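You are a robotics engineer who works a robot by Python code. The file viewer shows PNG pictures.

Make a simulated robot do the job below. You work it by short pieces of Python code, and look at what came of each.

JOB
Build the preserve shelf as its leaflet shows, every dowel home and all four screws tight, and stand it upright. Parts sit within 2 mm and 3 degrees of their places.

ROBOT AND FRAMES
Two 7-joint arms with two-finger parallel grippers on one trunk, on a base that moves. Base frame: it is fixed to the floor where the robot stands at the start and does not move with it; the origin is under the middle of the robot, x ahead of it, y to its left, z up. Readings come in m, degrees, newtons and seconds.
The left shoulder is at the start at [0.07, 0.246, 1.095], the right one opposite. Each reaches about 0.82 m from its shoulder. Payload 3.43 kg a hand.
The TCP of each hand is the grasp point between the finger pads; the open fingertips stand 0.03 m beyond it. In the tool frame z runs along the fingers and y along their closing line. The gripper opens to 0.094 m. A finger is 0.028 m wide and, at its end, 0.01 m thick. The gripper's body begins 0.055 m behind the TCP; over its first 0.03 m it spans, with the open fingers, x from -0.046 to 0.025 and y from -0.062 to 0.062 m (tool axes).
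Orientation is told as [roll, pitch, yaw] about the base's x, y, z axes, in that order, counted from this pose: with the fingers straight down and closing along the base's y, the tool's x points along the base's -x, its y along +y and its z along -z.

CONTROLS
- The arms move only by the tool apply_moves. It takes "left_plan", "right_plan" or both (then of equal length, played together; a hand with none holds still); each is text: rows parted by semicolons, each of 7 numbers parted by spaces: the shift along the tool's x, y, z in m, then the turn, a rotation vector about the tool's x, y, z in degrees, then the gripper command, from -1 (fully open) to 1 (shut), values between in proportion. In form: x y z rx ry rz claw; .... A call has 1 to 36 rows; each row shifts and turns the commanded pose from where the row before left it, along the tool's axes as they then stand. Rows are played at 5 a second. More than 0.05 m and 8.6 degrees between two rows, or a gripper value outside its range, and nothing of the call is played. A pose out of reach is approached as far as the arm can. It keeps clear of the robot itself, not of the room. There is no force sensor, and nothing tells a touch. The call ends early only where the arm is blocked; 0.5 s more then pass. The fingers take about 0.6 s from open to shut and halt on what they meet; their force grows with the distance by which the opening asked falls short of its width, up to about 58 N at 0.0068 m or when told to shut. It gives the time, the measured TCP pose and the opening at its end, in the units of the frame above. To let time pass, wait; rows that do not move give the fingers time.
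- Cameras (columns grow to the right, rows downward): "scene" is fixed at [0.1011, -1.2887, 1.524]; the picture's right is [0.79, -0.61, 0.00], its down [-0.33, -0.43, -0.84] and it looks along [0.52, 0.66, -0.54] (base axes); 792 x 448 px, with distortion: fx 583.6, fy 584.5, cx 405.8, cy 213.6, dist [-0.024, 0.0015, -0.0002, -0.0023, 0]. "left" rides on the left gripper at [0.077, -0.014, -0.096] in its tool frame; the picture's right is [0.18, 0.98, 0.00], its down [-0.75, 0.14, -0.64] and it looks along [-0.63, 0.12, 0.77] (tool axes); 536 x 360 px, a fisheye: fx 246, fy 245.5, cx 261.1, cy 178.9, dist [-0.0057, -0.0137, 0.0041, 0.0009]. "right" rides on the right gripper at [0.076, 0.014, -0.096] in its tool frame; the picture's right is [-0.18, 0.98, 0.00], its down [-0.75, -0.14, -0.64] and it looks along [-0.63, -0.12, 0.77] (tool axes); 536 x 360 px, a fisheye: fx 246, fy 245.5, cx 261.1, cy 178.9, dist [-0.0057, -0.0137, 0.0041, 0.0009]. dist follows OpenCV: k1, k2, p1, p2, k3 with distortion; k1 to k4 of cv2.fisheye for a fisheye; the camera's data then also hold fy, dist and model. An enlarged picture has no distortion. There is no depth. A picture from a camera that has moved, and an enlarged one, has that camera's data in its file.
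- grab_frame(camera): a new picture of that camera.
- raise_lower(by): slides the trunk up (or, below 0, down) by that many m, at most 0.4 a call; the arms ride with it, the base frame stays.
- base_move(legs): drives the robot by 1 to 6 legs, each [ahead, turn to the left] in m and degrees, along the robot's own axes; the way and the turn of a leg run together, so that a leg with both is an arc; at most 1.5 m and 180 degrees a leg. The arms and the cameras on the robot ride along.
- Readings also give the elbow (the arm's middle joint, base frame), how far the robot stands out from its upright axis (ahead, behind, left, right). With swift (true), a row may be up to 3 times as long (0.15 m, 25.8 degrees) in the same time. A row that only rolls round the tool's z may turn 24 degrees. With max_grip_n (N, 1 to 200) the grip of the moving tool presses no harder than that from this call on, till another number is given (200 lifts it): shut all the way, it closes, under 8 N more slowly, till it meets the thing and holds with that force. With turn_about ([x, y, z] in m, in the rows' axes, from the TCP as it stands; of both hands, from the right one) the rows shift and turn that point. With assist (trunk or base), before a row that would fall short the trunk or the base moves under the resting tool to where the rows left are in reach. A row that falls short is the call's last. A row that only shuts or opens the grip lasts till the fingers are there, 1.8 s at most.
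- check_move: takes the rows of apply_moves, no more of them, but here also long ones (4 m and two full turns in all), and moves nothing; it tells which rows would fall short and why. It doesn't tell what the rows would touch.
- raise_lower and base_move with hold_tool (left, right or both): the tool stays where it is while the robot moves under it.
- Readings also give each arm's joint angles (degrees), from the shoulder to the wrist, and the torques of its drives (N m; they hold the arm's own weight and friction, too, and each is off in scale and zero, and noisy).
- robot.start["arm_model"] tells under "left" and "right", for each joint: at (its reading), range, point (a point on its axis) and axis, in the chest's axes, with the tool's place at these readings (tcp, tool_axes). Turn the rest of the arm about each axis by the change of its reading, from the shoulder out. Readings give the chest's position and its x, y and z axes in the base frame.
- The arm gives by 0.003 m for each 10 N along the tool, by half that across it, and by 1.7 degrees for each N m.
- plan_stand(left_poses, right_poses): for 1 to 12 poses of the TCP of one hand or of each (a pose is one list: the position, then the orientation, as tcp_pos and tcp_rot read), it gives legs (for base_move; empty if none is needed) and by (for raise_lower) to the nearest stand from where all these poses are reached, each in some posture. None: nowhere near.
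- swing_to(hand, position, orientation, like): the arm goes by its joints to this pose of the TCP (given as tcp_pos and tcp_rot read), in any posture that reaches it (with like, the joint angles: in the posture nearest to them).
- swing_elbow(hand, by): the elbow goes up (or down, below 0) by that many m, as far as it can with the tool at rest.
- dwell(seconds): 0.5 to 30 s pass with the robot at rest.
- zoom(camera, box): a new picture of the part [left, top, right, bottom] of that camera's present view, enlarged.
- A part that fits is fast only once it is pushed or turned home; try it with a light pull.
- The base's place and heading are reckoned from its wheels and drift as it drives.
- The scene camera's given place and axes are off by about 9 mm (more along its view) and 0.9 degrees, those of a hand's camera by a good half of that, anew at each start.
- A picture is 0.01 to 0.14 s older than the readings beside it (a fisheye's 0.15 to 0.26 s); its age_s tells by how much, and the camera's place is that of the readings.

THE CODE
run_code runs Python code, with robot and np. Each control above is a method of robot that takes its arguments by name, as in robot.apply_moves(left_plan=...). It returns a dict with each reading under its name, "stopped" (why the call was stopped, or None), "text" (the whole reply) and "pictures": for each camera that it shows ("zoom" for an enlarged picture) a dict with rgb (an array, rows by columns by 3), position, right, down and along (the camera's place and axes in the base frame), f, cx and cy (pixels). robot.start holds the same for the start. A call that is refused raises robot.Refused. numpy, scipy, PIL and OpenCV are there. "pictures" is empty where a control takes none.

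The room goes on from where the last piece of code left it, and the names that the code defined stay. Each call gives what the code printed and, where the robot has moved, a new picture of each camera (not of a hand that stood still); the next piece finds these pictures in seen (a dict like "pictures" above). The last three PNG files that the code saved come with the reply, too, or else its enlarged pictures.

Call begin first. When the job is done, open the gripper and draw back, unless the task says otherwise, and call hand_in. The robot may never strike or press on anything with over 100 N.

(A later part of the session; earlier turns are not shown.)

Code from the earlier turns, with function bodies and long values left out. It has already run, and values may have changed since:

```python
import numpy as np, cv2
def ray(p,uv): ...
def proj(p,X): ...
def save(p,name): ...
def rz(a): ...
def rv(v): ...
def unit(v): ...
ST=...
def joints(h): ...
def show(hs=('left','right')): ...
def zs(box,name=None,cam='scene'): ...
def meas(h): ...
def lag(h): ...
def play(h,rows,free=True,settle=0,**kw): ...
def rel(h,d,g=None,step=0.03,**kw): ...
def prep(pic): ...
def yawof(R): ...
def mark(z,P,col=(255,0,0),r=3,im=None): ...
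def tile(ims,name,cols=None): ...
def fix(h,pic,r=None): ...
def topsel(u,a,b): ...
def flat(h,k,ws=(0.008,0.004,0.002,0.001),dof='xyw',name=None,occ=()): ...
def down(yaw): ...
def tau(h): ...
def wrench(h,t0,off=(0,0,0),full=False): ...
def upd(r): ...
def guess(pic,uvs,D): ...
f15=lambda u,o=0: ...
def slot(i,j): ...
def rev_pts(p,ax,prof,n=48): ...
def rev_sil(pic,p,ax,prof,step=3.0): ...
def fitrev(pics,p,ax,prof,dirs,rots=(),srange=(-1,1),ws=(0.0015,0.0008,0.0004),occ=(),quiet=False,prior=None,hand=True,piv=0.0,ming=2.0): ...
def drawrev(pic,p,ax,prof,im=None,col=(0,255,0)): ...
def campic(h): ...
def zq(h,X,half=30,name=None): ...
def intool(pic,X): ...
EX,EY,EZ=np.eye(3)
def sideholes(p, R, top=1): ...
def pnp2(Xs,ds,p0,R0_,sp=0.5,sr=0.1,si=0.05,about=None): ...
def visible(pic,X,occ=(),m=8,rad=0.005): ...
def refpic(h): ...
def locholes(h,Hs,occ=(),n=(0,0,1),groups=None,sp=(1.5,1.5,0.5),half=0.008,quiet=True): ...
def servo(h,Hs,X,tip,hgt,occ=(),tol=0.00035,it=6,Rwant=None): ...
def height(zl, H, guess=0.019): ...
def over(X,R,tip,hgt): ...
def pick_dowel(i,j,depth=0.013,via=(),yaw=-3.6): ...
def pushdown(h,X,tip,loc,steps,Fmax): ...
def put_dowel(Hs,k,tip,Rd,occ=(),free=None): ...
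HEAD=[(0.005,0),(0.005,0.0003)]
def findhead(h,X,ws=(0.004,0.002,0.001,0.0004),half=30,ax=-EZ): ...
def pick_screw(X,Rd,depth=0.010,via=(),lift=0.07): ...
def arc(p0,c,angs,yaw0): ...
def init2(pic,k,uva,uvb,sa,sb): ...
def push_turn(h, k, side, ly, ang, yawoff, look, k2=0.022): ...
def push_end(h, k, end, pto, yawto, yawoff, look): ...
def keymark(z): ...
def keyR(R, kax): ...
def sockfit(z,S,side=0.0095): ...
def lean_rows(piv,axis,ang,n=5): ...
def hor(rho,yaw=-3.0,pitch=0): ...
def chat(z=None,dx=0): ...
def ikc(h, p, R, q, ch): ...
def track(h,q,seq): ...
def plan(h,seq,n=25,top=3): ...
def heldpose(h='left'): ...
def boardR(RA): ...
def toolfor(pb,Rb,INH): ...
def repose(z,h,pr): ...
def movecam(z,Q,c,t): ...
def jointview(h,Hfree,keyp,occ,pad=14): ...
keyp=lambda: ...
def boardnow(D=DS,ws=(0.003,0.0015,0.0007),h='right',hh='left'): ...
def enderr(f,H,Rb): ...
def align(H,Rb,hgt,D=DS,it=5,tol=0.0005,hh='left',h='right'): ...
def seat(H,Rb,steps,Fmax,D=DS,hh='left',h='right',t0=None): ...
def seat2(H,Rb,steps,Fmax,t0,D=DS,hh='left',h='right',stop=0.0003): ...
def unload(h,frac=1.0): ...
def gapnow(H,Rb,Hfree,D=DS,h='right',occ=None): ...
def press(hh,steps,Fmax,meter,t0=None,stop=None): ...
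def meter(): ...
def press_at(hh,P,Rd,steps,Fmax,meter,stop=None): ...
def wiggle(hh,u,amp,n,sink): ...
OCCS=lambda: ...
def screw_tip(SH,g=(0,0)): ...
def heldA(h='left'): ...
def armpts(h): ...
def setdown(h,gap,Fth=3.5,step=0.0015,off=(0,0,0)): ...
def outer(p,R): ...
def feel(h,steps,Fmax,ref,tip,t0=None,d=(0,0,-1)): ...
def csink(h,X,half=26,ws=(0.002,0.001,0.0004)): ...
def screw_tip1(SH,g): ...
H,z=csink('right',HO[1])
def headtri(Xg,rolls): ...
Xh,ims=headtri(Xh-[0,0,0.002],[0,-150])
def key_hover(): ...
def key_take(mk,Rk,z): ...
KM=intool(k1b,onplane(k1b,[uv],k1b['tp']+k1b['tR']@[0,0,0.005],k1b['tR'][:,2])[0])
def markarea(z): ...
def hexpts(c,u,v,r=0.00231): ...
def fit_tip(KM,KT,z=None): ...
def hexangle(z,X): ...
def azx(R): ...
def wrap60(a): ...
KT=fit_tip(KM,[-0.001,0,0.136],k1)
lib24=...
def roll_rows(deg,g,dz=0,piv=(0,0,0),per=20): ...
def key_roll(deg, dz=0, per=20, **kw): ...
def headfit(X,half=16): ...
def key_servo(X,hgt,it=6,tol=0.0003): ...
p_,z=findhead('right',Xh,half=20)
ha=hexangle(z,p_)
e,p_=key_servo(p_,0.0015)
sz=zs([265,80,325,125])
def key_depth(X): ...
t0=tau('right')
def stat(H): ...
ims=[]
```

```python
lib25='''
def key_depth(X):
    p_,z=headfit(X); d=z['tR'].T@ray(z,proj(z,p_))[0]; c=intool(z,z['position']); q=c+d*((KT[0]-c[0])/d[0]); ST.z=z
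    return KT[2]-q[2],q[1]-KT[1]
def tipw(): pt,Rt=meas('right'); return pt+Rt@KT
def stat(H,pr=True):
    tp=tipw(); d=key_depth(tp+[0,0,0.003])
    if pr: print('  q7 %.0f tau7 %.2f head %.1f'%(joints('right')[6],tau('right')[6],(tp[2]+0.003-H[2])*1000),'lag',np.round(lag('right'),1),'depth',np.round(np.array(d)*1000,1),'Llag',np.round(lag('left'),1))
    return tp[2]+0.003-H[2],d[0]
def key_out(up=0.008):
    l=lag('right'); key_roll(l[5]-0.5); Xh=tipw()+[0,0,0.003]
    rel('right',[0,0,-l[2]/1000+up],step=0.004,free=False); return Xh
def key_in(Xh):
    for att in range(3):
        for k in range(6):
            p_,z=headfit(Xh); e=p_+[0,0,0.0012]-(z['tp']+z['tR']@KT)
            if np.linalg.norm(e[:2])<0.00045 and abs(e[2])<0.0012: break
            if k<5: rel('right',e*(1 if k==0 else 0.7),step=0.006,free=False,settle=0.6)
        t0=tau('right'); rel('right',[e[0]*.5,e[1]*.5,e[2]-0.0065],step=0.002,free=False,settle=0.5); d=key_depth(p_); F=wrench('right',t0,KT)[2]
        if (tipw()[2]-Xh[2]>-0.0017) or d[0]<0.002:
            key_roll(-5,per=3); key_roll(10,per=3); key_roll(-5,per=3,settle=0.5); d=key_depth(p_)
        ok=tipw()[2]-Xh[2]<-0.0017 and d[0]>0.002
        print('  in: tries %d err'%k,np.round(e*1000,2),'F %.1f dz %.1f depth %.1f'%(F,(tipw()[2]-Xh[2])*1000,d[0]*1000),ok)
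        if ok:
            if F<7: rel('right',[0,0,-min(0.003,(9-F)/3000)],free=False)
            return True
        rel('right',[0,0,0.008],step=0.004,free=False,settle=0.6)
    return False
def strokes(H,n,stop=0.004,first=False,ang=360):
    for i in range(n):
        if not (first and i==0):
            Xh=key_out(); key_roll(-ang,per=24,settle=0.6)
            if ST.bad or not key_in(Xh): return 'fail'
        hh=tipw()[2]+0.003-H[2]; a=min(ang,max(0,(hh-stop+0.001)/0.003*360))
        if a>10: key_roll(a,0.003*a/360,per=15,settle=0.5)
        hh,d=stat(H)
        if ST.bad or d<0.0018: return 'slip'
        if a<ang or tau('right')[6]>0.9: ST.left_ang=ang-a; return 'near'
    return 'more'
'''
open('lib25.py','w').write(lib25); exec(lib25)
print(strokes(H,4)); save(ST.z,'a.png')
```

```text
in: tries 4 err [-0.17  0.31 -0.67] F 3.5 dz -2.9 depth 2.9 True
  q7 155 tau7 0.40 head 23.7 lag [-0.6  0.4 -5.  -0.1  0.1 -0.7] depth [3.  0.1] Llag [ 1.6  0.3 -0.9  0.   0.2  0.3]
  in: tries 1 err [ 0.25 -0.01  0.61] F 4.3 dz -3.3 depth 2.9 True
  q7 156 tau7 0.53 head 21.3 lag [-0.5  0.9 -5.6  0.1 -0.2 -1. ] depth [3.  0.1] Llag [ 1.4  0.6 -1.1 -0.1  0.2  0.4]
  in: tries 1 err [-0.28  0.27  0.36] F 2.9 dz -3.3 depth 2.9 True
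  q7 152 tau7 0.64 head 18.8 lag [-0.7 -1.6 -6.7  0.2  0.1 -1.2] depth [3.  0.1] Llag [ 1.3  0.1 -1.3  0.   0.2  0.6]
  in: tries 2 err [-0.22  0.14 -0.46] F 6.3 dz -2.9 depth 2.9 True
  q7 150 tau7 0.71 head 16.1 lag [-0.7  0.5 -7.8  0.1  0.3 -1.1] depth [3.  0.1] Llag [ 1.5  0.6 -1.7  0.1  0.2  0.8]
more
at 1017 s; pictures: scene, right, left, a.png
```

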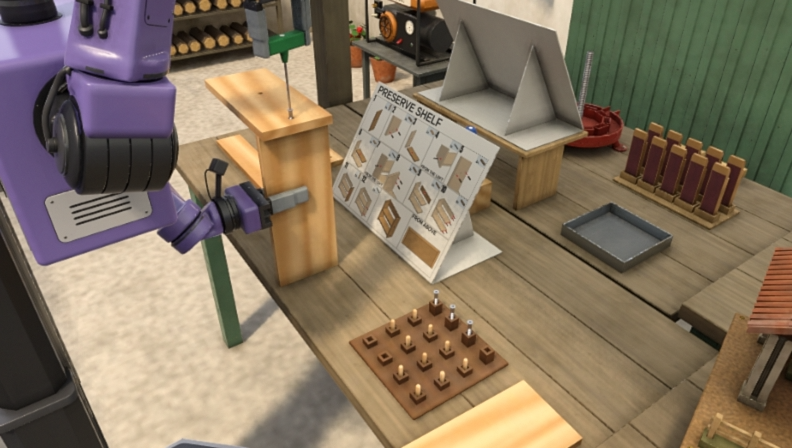

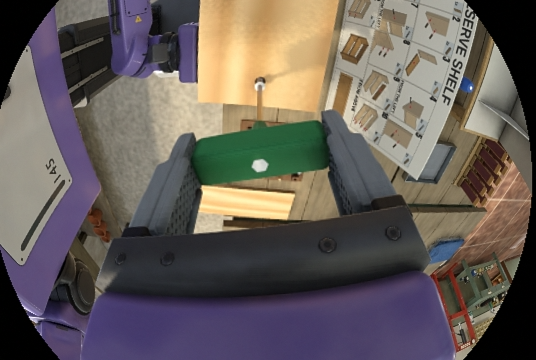

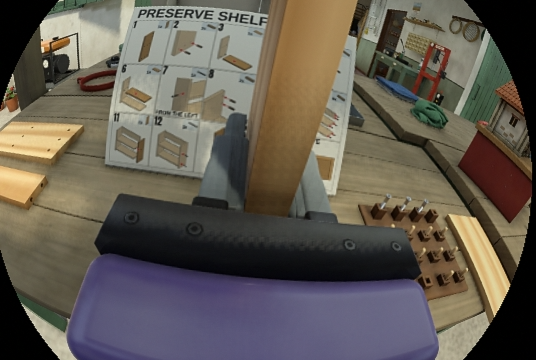

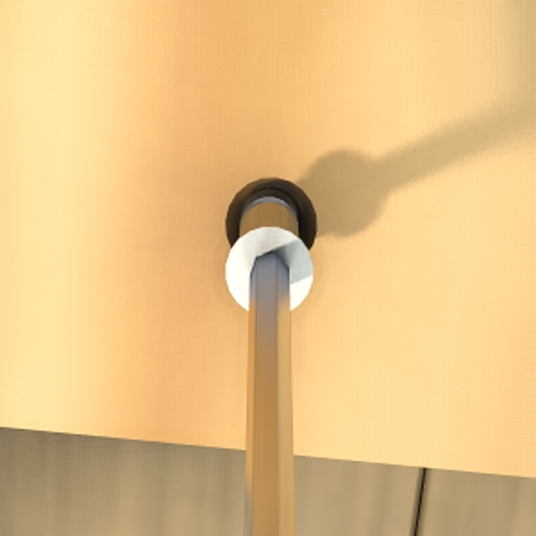

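```python
src=lib25.replace("tau('right')[6]>0.9","tau('right')[6]>1.6").replace("key_roll(a,0.003*a/360","key_roll(a,0.0028*a/360"); open('lib25.py','w').write(src); exec(src)
print(strokes(H,6,stop=0.003),ST.__dict__.get('left_ang')); sz=zs([265,90,325,130]); tile([ST.z['rgb'],sz['rgb'][:,130:660]],'a.png')
```

```text
in: tries 5 err [-0.24 -0.44  0.01] F 1.2 dz -4.6 depth 3.0 True
  q7 150 tau7 0.82 head 12.8 lag [-2.5  1.1 -6.2  0.1  0.2 -1.5] depth [3.  0.1] Llag [ 0.7 -0.2 -2.3  0.2  0.2  1. ]
  in: tries 1 err [ 0.32  0.21 -1.  ] F 8.6 dz -2.7 depth 2.9 True
  q7 148 tau7 0.78 head 10.1 lag [-2.1  1.6 -7.1 -0.1  0.2 -1.1] depth [3.  0.1] Llag [ 0.6 -0.1 -2.5  0.1  0.1  1. ]
  in: tries 4 err [ 0.32 -0.2   0.07] F 7.9 dz -2.9 depth 2.9 True
  q7 147 tau7 0.83 head 5.7 lag [-2.2  1.1 -6.  -0.1  0.1 -1.4] depth [3.  0.1] Llag [ 1.  -0.1 -1.2  0.1  0.3  1.2]
  in: tries 2 err [ 0.21 -0.38  0.17] F 8.3 dz -1.9 depth 2.8 True
  q7 144 tau7 1.00 head 2.9 lag [-2.4  1.1 -7.1 -0.2 -0.2 -1.8] depth [2.9 0.2] Llag [ 1.1  0.3 -1.5 -0.1  0.2  1.4]
  in: tries 3 err [0.12 0.18 0.96] F 11.3 dz -1.8 depth 2.9 True
  q7 64 tau7 1.13 head 2.0 lag [-1.   1.1 -7.3  0.   0.2 -1.2] depth [3.  0.2] Llag [ 1.5 -0.5 -1.7  0.   0.2  1.5]
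near 83.78777189086367
at 1104 s; pictures: scene, right, left, a.png
```

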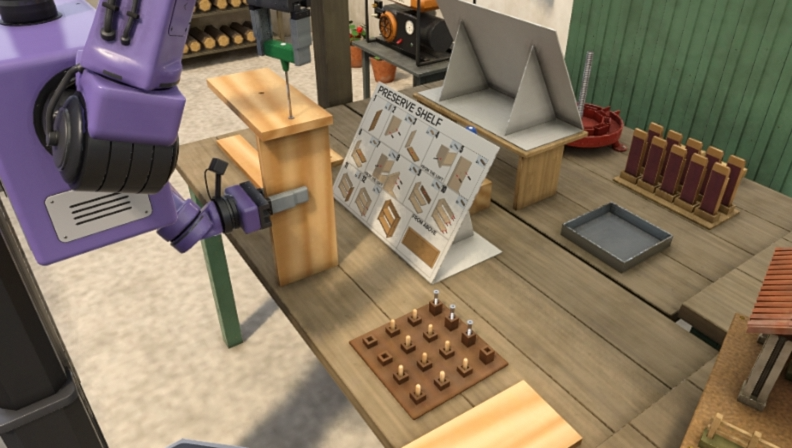

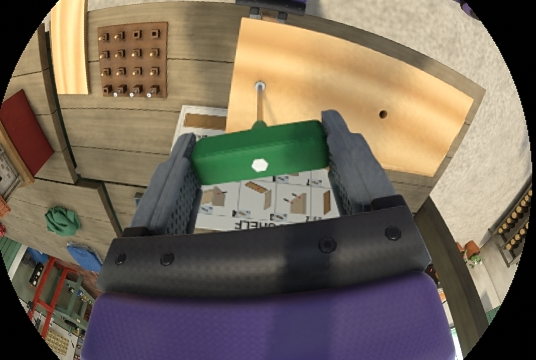

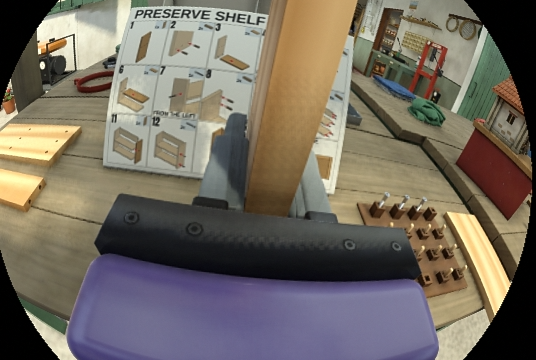

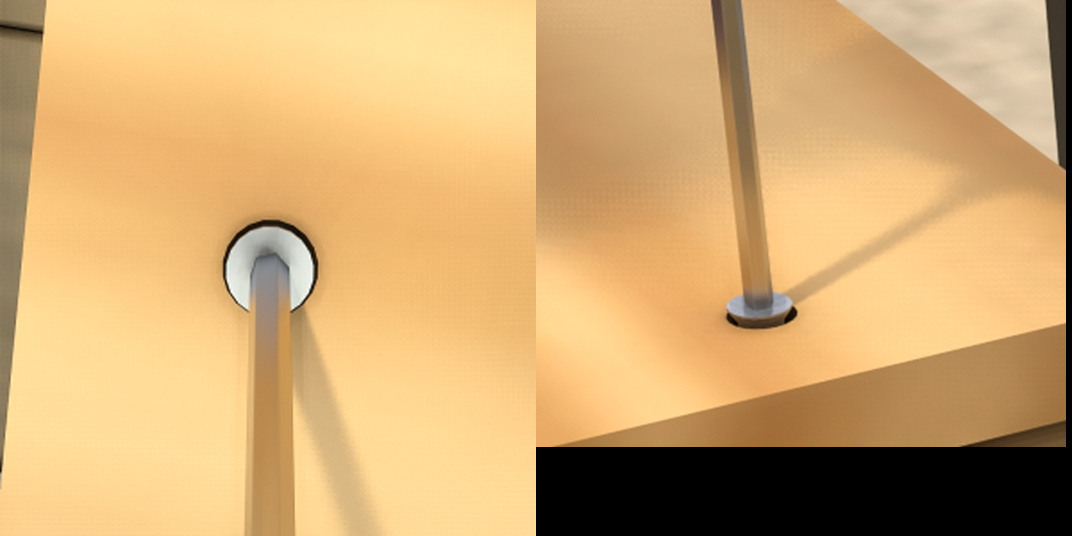

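```python
Xh_=key_out(); key_roll(-240,per=24,settle=0.6); print(key_in(Xh_))
def tighten(H,n,step=15,tmax=1.9):
    tot=0
    for k in range(n):
        key_roll(step,0.0027*step/360,per=5,settle=0.5); tot+=step; tp=tipw(); l=lag('right'); t7=tau('right')[6]
        print('  +%d tau7 %.2f head %.1f lagz %.1f twist %.1f Ltw %.1f q7 %.0f w %.4f'%(tot,t7,(tp[2]+0.003-H[2])*1000,l[2],l[5],lag('left')[5],joints('right')[6],ST.r['right_width']))
        if t7>tmax or ST.bad: break
tighten(H,19,tmax=1.6)
stat(H); sz=zs([265,90,325,130]); tile([ST.z['rgb'],sz['rgb'][:,130:660]],'a.png')
```

```text
in: tries 2 err [-0.04  0.05 -0.15] F 6.2 dz -3.1 depth 2.9 True
True
  +15 tau7 1.06 head 0.7 lagz -7.2 twist -2.0 Ltw 1.6 q7 -105 w 0.0748
  +30 tau7 1.09 head 0.8 lagz -7.4 twist -2.2 Ltw 1.6 q7 -94 w 0.0748
  +45 tau7 1.13 head 1.0 lagz -7.7 twist -2.1 Ltw 1.7 q7 -83 w 0.0748
  +60 tau7 1.14 head 1.1 lagz -7.9 twist -2.1 Ltw 1.6 q7 -72 w 0.0748
  +75 tau7 1.01 head 0.5 lagz -7.5 twist -2.1 Ltw 1.6 q7 -60 w 0.0748
  +90 tau7 1.19 head 0.6 lagz -7.6 twist -2.1 Ltw 1.6 q7 -49 w 0.0748
  +105 tau7 1.09 head 0.2 lagz -7.4 twist -1.8 Ltw 1.6 q7 -37 w 0.0748
  +120 tau7 1.08 head 0.1 lagz -7.3 twist -1.6 Ltw 1.5 q7 -25 w 0.0748
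  +135 tau7 1.04 head 0.1 lagz -7.5 twist -1.7 Ltw 1.6 q7 -14 w 0.0748
  +150 tau7 1.12 head -0.6 lagz -6.9 twist -1.8 Ltw 1.7 q7 -2 w 0.0748
  +165 tau7 1.12 head -0.2 lagz -7.4 twist -1.6 Ltw 1.7 q7 9 w 0.0748
  +180 tau7 1.01 head -0.1 lagz -7.6 twist -1.8 Ltw 1.6 q7 20 w 0.0748
  +195 tau7 1.12 head -0.2 lagz -7.6 twist 0.1 Ltw 1.6 q7 34 w 0.0748
  +210 tau7 1.07 head -0.4 lagz -7.6 twist -0.3 Ltw 1.6 q7 44 w 0.0748
  +225 tau7 1.27 head -0.3 lagz -7.8 twist -0.2 Ltw 1.8 q7 56 w 0.0748
  +240 tau7 1.99 head -0.2 lagz -7.9 twist -1.1 Ltw 2.9 q7 66 w 0.0748
  q7 66 tau7 1.99 head -0.2 lag [-2.   0.5 -7.9  0.1 -0.2 -1.1] depth [3.5 0.2] Llag [ 1.1  0.6 -2.4 -0.1  0.3  2.9]
at 1139 s; pictures: scene, left, a.png
```

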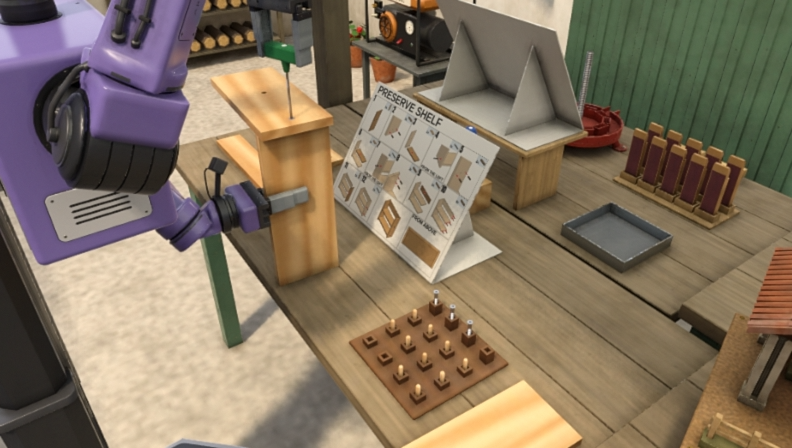

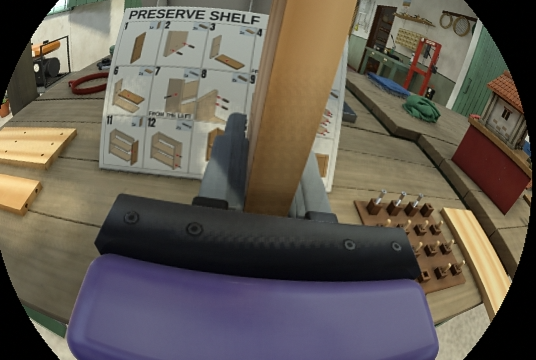

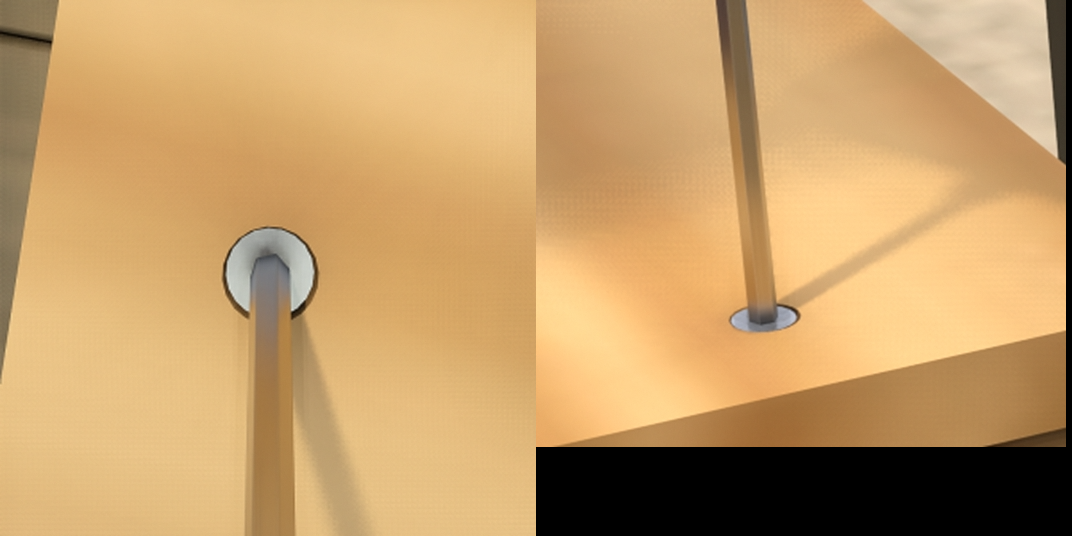

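```python
import os, glob
fs=sorted(glob.glob('/workdir/runs/start0/lib*.py'),key=lambda s:int(''.join(c for c in os.path.basename(s) if c.isdigit())))
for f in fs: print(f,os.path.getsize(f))
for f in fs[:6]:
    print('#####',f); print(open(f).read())
```

```text
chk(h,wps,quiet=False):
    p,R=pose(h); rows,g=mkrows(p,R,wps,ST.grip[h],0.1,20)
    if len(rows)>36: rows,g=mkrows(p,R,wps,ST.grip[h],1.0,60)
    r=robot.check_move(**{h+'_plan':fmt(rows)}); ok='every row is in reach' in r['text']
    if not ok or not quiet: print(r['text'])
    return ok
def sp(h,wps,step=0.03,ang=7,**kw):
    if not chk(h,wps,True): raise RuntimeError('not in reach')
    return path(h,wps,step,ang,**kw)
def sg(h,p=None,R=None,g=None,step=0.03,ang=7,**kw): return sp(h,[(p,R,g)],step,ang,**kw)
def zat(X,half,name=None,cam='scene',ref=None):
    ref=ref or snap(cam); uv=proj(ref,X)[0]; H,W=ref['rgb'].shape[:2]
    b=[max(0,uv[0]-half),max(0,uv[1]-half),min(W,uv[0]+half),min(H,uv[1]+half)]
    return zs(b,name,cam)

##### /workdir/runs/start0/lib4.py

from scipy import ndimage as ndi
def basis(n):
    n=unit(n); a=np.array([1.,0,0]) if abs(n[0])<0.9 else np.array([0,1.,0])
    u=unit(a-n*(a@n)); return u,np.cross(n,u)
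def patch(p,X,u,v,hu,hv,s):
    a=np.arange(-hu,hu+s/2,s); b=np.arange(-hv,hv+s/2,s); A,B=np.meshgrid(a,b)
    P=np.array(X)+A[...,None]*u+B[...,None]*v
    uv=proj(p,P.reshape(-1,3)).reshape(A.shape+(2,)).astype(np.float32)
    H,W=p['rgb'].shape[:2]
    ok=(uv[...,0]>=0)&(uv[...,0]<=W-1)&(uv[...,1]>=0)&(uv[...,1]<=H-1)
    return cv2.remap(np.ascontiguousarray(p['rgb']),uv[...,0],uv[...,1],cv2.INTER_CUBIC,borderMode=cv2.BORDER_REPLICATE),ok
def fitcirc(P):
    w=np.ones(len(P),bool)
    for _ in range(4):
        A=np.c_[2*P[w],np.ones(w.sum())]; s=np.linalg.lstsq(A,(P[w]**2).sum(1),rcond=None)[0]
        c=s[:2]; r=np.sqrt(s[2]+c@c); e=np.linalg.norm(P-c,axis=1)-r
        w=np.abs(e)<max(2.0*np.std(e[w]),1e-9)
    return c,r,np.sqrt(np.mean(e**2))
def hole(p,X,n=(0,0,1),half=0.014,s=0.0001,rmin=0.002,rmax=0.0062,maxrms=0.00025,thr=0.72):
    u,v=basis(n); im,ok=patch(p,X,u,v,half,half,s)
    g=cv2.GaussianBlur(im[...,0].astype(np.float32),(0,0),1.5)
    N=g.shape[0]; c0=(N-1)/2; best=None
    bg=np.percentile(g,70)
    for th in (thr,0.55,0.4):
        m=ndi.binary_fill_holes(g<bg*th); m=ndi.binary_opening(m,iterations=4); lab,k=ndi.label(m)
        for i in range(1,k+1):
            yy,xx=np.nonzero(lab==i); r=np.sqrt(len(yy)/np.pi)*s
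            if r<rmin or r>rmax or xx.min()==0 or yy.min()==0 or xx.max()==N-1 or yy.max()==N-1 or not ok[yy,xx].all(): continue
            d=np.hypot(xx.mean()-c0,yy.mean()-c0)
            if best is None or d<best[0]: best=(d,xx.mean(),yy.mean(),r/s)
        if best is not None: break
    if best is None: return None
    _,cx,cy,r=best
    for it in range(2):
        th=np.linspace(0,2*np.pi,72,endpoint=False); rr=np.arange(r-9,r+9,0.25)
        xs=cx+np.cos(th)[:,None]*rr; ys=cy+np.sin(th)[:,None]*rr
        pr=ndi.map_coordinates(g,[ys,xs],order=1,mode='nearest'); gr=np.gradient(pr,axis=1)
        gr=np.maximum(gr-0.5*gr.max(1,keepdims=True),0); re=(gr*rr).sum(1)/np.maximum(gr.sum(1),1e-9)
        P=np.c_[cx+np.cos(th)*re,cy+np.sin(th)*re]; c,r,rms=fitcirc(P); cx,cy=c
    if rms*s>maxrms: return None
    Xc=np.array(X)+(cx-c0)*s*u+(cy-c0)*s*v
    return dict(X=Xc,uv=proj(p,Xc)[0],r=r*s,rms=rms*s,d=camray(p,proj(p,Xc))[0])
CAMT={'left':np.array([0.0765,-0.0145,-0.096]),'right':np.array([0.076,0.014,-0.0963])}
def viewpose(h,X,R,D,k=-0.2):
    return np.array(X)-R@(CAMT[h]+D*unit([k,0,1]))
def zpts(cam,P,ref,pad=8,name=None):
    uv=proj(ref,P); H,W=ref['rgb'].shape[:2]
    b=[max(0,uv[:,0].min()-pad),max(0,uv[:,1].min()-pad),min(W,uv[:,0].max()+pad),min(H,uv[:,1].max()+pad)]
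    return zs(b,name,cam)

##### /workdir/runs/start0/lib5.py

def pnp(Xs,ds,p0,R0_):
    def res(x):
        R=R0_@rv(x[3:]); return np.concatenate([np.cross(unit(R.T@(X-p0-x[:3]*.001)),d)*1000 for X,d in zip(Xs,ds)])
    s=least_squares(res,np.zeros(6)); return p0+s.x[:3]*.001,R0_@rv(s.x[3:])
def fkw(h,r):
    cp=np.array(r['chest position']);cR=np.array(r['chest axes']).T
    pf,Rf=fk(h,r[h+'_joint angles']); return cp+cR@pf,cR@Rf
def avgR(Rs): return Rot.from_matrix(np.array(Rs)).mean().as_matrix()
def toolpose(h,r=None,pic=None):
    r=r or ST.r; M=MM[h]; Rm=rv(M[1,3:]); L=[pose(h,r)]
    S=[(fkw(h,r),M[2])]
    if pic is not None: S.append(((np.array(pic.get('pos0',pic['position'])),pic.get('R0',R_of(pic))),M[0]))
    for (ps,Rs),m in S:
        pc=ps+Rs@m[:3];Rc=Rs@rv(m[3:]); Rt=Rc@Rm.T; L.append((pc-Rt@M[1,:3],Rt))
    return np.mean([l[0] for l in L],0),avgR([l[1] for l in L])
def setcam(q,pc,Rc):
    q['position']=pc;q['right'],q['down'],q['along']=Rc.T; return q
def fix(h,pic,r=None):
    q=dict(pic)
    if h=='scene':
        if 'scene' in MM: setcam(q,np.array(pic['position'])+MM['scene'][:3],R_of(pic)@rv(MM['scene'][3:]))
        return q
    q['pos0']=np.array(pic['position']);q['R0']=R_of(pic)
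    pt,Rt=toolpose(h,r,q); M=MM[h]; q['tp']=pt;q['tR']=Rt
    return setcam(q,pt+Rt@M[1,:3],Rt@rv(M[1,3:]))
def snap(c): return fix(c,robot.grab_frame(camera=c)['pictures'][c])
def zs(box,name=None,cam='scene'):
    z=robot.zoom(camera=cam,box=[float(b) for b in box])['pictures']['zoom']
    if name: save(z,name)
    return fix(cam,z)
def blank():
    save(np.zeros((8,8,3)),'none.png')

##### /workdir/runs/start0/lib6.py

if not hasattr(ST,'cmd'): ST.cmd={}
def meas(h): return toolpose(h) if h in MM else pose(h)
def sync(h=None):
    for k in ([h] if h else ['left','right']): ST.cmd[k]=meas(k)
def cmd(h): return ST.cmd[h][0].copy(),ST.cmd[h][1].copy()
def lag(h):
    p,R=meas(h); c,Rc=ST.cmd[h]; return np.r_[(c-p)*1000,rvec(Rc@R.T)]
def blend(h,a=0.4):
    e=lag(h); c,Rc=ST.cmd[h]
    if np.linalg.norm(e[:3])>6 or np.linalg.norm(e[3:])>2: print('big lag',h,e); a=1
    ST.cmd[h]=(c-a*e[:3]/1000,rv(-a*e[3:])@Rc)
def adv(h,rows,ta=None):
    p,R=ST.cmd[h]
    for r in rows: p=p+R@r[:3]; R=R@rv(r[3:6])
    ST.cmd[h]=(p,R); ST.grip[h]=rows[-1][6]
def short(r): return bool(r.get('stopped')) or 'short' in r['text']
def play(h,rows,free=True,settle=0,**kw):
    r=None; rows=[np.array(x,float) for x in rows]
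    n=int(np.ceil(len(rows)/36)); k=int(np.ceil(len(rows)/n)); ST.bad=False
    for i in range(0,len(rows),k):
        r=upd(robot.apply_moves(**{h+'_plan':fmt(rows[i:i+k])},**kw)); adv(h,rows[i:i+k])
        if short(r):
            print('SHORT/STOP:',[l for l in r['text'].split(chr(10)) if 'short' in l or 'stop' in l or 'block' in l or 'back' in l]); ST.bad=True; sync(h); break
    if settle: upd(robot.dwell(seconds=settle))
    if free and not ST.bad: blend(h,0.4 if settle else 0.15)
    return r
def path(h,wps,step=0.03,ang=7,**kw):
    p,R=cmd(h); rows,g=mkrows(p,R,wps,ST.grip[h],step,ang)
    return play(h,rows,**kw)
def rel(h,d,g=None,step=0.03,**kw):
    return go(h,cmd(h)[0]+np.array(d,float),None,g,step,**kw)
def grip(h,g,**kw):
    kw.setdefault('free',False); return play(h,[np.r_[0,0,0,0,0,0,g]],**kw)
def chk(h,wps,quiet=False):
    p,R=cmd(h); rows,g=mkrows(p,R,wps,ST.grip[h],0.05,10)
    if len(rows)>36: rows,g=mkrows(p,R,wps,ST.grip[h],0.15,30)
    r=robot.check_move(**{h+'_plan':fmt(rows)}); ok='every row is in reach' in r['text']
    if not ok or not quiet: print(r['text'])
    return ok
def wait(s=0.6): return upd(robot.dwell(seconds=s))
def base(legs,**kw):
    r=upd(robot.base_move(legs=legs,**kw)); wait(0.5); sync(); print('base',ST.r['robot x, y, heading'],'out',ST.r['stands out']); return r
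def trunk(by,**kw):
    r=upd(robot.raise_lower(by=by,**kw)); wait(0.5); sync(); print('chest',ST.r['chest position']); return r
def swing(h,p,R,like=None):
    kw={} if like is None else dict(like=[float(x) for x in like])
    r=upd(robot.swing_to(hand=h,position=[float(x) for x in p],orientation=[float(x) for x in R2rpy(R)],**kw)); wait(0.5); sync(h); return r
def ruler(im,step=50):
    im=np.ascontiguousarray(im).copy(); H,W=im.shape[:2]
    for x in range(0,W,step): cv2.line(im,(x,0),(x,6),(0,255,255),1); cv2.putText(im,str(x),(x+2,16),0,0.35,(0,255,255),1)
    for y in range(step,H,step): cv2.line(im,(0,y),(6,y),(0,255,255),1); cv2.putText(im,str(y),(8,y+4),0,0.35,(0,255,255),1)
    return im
at 1139 s; pictures: none, as the robot has not moved
```

```python
print([(os.path.basename(f),os.path.getsize(f)) for f in fs])
buf='';k=0
for f in fs:
    if os.path.basename(f) in('lib4.py','lib5.py','lib6.py'): continue
    t='##### '+os.path.basename(f)+'\n'+open(f).read()
    if len(buf)+len(t)>13500: open(f'/workdir/runs/start0/all{k}.txt','w').write(buf); k+=1; buf=''
    buf+=t
open(f'/workdir/runs/start0/all{k}.txt','w').write(buf); print(k+1,os.getcwd())
```

```text
[('lib1.py', 2362), ('lib2.py', 4495), ('lib3.py', 747), ('lib4.py', 2756), ('lib5.py', 1556), ('lib6.py', 2837), ('lib7.py', 724), ('lib8.py', 5878), ('lib9.py', 508), ('lib10.py', 449), ('lib11.py', 3009), ('lib12.py', 187), ('lib13.py', 2076), ('lib14.py', 2599), ('lib15.py', 1793), ('lib16.py', 677), ('lib17.py', 1665), ('lib18.py', 683), ('lib19.py', 1535), ('lib20.py', 448), ('lib21.py', 590), ('lib22.py', 1323), ('lib23.py', 2017), ('lib24.py', 1155), ('lib25.py', 2159)]
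4 /workdir/runs/start0
at 1139 s; pictures: none, as the robot has not moved
```

View /workdir/runs/start0/all0.txt

```text
     1	##### lib1.py
     2	
     3	import numpy as np, cv2
     4	from PIL import Image
     5	from scipy.spatial.transform import Rotation as Rot
     6	from scipy.optimize import least_squares
     7	np.set_printoptions(precision=4,suppress=True,linewidth=160)
     8	def R_of(p): 
     9	    R=np.stack([p['right'],p['down'],p['along']],1).astype(float)
    10	    u,s,vt=np.linalg.svd(R); return u@vt
    11	def Kf(p): return np.array([[p['f'],0,p['cx']],[0,p.get('fy',p['f']),p['cy']],[0,0,1.]])
    12	def isfish(p): return 'fish' in str(p.get('model',''))
    13	def camray(p,uv):
    14	    uv=np.atleast_2d(np.array(uv,float))
    15	    K=Kf(p)
    16	    n=(uv-K[:2,2])/np.array([K[0,0],K[1,1]])
    17	    if isfish(p):
    18	        k=p['dist']; td=np.linalg.norm(n,axis=1); t=td.copy()
    19	        for _ in range(20):
    20	            t=td/(1+k[0]*t**2+k[1]*t**4+k[2]*t**6+k[3]*t**8)
    21	        d=np.c_[n/np.maximum(td,1e-12)[:,None]*np.sin(t)[:,None],np.cos(t)]
    22	    else:
    23	        if p.get('dist') is not None:
    24	            n=cv2.undistortPoints(uv.reshape(-1,1,2),K,np.array(p['dist'],float)).reshape(-1,2)
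    25	        d=np.c_[n,np.ones(len(n))]; d/=np.linalg.norm(d,axis=1)[:,None]
    26	    return d
    27	def ray(p,uv): return camray(p,uv)@R_of(p).T
    28	def camproj(p,c):
    29	    K=Kf(p)
    30	    if isfish(p):
    31	        k=p['dist']; r=np.linalg.norm(c[:,:2],axis=1); t=np.arctan2(r,c[:,2])
    32	        td=t*(1+k[0]*t**2+k[1]*t**4+k[2]*t**6+k[3]*t**8)
    33	        n=c[:,:2]/np.maximum(r,1e-12)[:,None]*td[:,None]
    34	    else:
    35	        n=c[:,:2]/c[:,2:3]
    36	        if p.get('dist') is not None:
    37	            k1,k2,p1,p2,k3=p['dist']; r2=(n**2).sum(1); x,y=n.T
    38	            f=1+k1*r2+k2*r2**2+k3*r2**3
    39	            n=np.c_[x*f+2*p1*x*y+p2*(r2+2*x*x),y*f+p1*(r2+2*y*y)+2*p2*x*y]
    40	    return n*np.array([K[0,0],K[1,1]])+K[:2,2]
    41	def proj(p,X):
    42	    X=np.atleast_2d(np.array(X,float))
    43	    return camproj(p,(X-np.array(p['position']))@R_of(p))
    44	def onz(p,uv,z):
    45	    d=ray(p,uv); o=np.array(p['position'])
    46	    return o+d*((z-o[2])/d[:,2])[:,None]
    47	def onplane(p,uv,P,n):
    48	    d=ray(p,uv); o=np.array(p['position'])
    49	    return o+d*(((np.array(P)-o)@n)/(d@n))[:,None]
    50	def tri(obs):
    51	    A=np.zeros((3,3));b=np.zeros(3);L=[]
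    52	    for p,uv in obs:
    53	        d=ray(p,uv)[0];o=np.array(p['position']);M=np.eye(3)-np.outer(d,d);A+=M;b+=M@o;L.append((M,o))
    54	    X=np.linalg.solve(A,b)
    55	    return X,[float(np.linalg.norm(M@(X-o))) for M,o in L]
    56	def save(p,name):
    57	    a=p['rgb'] if isinstance(p,dict) else p
    58	    Image.fromarray(np.asarray(a).astype(np.uint8)).save(name)
    59	##### lib2.py
    60	
    61	R0=np.diag([-1.,1,-1])
    62	def rpy2R(r): return Rot.from_euler('xyz',r,degrees=True).as_matrix()@R0
    63	def R2rpy(R): return Rot.from_matrix(R@R0.T).as_euler('xyz',degrees=True)
    64	def rx(a): return Rot.from_euler('x',a,degrees=True).as_matrix()
    65	def ry(a): return Rot.from_euler('y',a,degrees=True).as_matrix()
    66	def rz(a): return Rot.from_euler('z',a,degrees=True).as_matrix()
    67	def rv(v): return Rot.from_rotvec(v,degrees=True).as_matrix()
    68	def rvec(R): return Rot.from_matrix(R).as_rotvec(degrees=True)
    69	def unit(v): v=np.array(v,float); return v/np.linalg.norm(v)
    70	def Rzx(z,x):
    71	    z=unit(z); x=np.array(x,float); x=unit(x-z*(x@z)); return np.stack([x,np.cross(z,x),z],1)
    72	AM=robot.start['arm_model']
    73	def _rot(a,t):
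    74	    K=np.array([[0,-a[2],a[1]],[a[2],0,-a[0]],[-a[1],a[0],0]]); return np.eye(3)+np.sin(t)*K+(1-np.cos(t))*K@K
    75	_AM={h:(np.array(AM[h]['at']),np.array(AM[h]['point']),np.array([unit(a) for a in AM[h]['axis']]),np.array(AM[h]['tcp']),np.array(AM[h]['tool_axes']).T,np.array(AM[h]['range'])) for h in AM}
    76	def fk(h,q,full=False):
    77	    at,P,A,t,Rt,_=_AM[h]; R=np.eye(3);p=np.zeros(3);pts=[];axs=[]
    78	    for i in range(7):
    79	        pts.append(R@P[i]+p);axs.append(R@A[i])
    80	        Ri=_rot(A[i],np.radians(q[i]-at[i])); p=p+R@(P[i]-Ri@P[i]); R=R@Ri
    81	    if full: return R@t+p,R@Rt,np.array(pts),np.array(axs)
    82	    return R@t+p,R@Rt
    83	def ik(h,p,R,q0,it=60,mar=3):
    84	    lim=_AM[h][5];q=np.array(q0,float)
    85	    for _ in range(it):
    86	        pp,RR,pts,axs=fk(h,q,True)
    87	        e=np.r_[p-pp,0.3*Rot.from_matrix(R@RR.T).as_rotvec()]
    88	        if np.linalg.norm(e)<2e-4: return q
    89	        J=np.r_[np.cross(axs,pp-pts).T,0.3*axs.T]
    90	        act=np.ones(7)
    91	        for k in range(3):
    92	            Ja=J*act
    93	            dq=np.degrees(Ja.T@np.linalg.solve(Ja@Ja.T+4e-4*np.eye(6),e))
    94	            bad=((q>=lim[:,1]-mar-1e-6)&(dq>0))|((q<=lim[:,0]+mar+1e-6)&(dq<0))
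    95	            if not bad.any(): break
    96	            act[bad]=0
    97	        m=np.abs(dq).max()
    98	        if m>25: dq*=25/m
    99	        q=np.clip(q+dq,lim[:,0]+mar,lim[:,1]-mar)
   100	    return None
   101	class St: pass
   102	if 'ST' not in globals():
   103	    ST=St(); ST.r=robot.start; ST.grip={'left':-1.,'right':-1.}; ST.log=[]
   104	def upd(r):
   105	    if 'left_tcp_pos' in r: ST.r=r
   106	    if r.get('stopped'): print('STOPPED:',r['stopped'])
   107	    return r
   108	def pose(h,r=None):
   109	    r=r or ST.r
   110	    return np.array(r[h+'_tcp_pos'],float),rpy2R(r[h+'_tcp_rot'])
   111	def joints(h): return np.array(ST.r[h+'_joint angles'],float)
   112	def chest(): return np.array(ST.r['chest position'],float),np.array(ST.r['chest axes'],float).T
   113	def show(hs=('left','right')):
   114	    r=ST.r
   115	    for h in hs: print(h,r[h+'_tcp_pos'],r[h+'_tcp_rot'],'w',r[h+'_width'],'q',r[h+'_joint angles'],'el',r[h+'_elbow'])
   116	    print('base',r['robot x, y, heading'],'chest',r['chest position'],'t',r['clock'])
   117	def mkrows(p0,Ra,wps,g0,step=0.03,ang=7):
   118	    rows=[];p=p0.copy();R=Ra.copy();g=g0
   119	    for w in wps:
   120	        p1=p.copy() if w[0] is None else np.array(w[0],float); R1=R.copy() if w[1] is None else w[1]
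   121	        if len(w)>2 and w[2] is not None: g=w[2]
   122	        st=w[3] if len(w)>3 else step
   123	        v=rvec(R.T@R1); a=np.linalg.norm(v); d=np.linalg.norm(p1-p)
   124	        n=int(max(1,np.ceil(d/st-1e-9),np.ceil(a/ang-1e-9)))
   125	        dp=(p1-p)/n; dR=rv(v/n)
   126	        for i in range(n):
   127	            rows.append(np.r_[R.T@dp,v/n,g]); R=R@dR
   128	        p=p1;R=R1
   129	    return rows,g
   130	def fmt(rows): return '; '.join(' '.join('%.6f'%x for x in r) for r in rows)
   131	def play(h,rows,**kw):
   132	    r=None
   133	    n=int(np.ceil(len(rows)/36)); k=int(np.ceil(len(rows)/n))
   134	    for i in range(0,len(rows),k):
   135	        r=upd(robot.apply_moves(**{h+'_plan':fmt(rows[i:i+k])},**kw))
   136	        ST.grip[h]=rows[i:i+k][-1][6]
   137	        if r.get('stopped'): break
   138	    return r
   139	def path(h,wps,step=0.03,ang=7,**kw):
   140	    p,R=pose(h); rows,g=mkrows(p,R,wps,ST.grip[h],step,ang)
   141	    return play(h,rows,**kw)
   142	def go(h,p=None,R=None,g=None,step=0.03,ang=7,**kw):
   143	    return path(h,[(p,R,g)],step,ang,**kw)
   144	def rel(h,d,g=None,step=0.03,**kw):
   145	    return go(h,pose(h)[0]+np.array(d,float),None,g,step,**kw)
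   146	def grip(h,g,**kw): return play(h,[np.r_[0,0,0,0,0,0,g]],**kw)
   147	def w2g(w): return float(np.clip(1-2*w/0.094,-1,1))
   148	def chk(h,wps,step=0.03,ang=7):
   149	    p,R=pose(h); rows,g=mkrows(p,R,wps,ST.grip[h],1.0,60)
   150	    r=robot.check_move(**{h+'_plan':fmt(rows)}); print(r['text']); return r
   151	def snap(c): return robot.grab_frame(camera=c)['pictures'][c]
   152	def zs(box,name=None,cam='scene'):
   153	    z=robot.zoom(camera=cam,box=[float(b) for b in box])['pictures']['zoom']
   154	    if name: save(z,name)
   155	    return z
   156	##### lib3.py
   157	
   158	def chk(h,wps,quiet=False):
   159	    p,R=pose(h); rows,g=mkrows(p,R,wps,ST.grip[h],0.1,20)
   160	    if len(rows)>36: rows,g=mkrows(p,R,wps,ST.grip[h],1.0,60)
   161	    r=robot.check_move(**{h+'_plan':fmt(rows)}); ok='every row is in reach' in r['text']
   162	    if not ok or not quiet: print(r['text'])
   163	    return ok
   164	def sp(h,wps,step=0.03,ang=7,**kw):
   165	    if not chk(h,wps,True): raise RuntimeError('not in reach')
   166	    return path(h,wps,step,ang,**kw)
   167	def sg(h,p=None,R=None,g=None,step=0.03,ang=7,**kw): return sp(h,[(p,R,g)],step,ang,**kw)
   168	def zat(X,half,name=None,cam='scene',ref=None):
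   169	    ref=ref or snap(cam); uv=proj(ref,X)[0]; H,W=ref['rgb'].shape[:2]
   170	    b=[max(0,uv[0]-half),max(0,uv[1]-half),min(W,uv[0]+half),min(H,uv[1]+half)]
   171	    return zs(b,name,cam)
   172	##### lib7.py
   173	
   174	rng=np.random.default_rng(0)
   175	def tochest(p,R,ch=None):
   176	    cp,cR=ch or chest(); return cR.T@(np.array(p)-cp),cR.T@R
   177	def margin(h,q): lim=_AM[h][5]; return np.minimum(q-lim[:,0],lim[:,1]-q)
   178	def sols(h,p,R,n=40,ch=None):
   179	    pc,Rc=tochest(p,R,ch); lim=_AM[h][5]; out=[]
   180	    for i in range(n):
   181	        q=ik(h,pc,Rc,lim[:,0]+rng.random(7)*(lim[:,1]-lim[:,0]),it=40)
   182	        if q is not None and all(np.abs(q-o).max()>12 for o in out): out.append(q)
   183	    return sorted(out,key=lambda q:-margin(h,q).min())
   184	def psols(h,p,R,n=40,ch=None,top=8):
   185	    S=sols(h,p,R,n,ch)
   186	    for q in S[:top]: print(np.round(q).astype(int),'marg %.0f'%margin(h,q).min(),'elbow',np.round(fk(h,q,True)[2][3],2))
   187	    if not S: print('none')
   188	    return S
   189	
```

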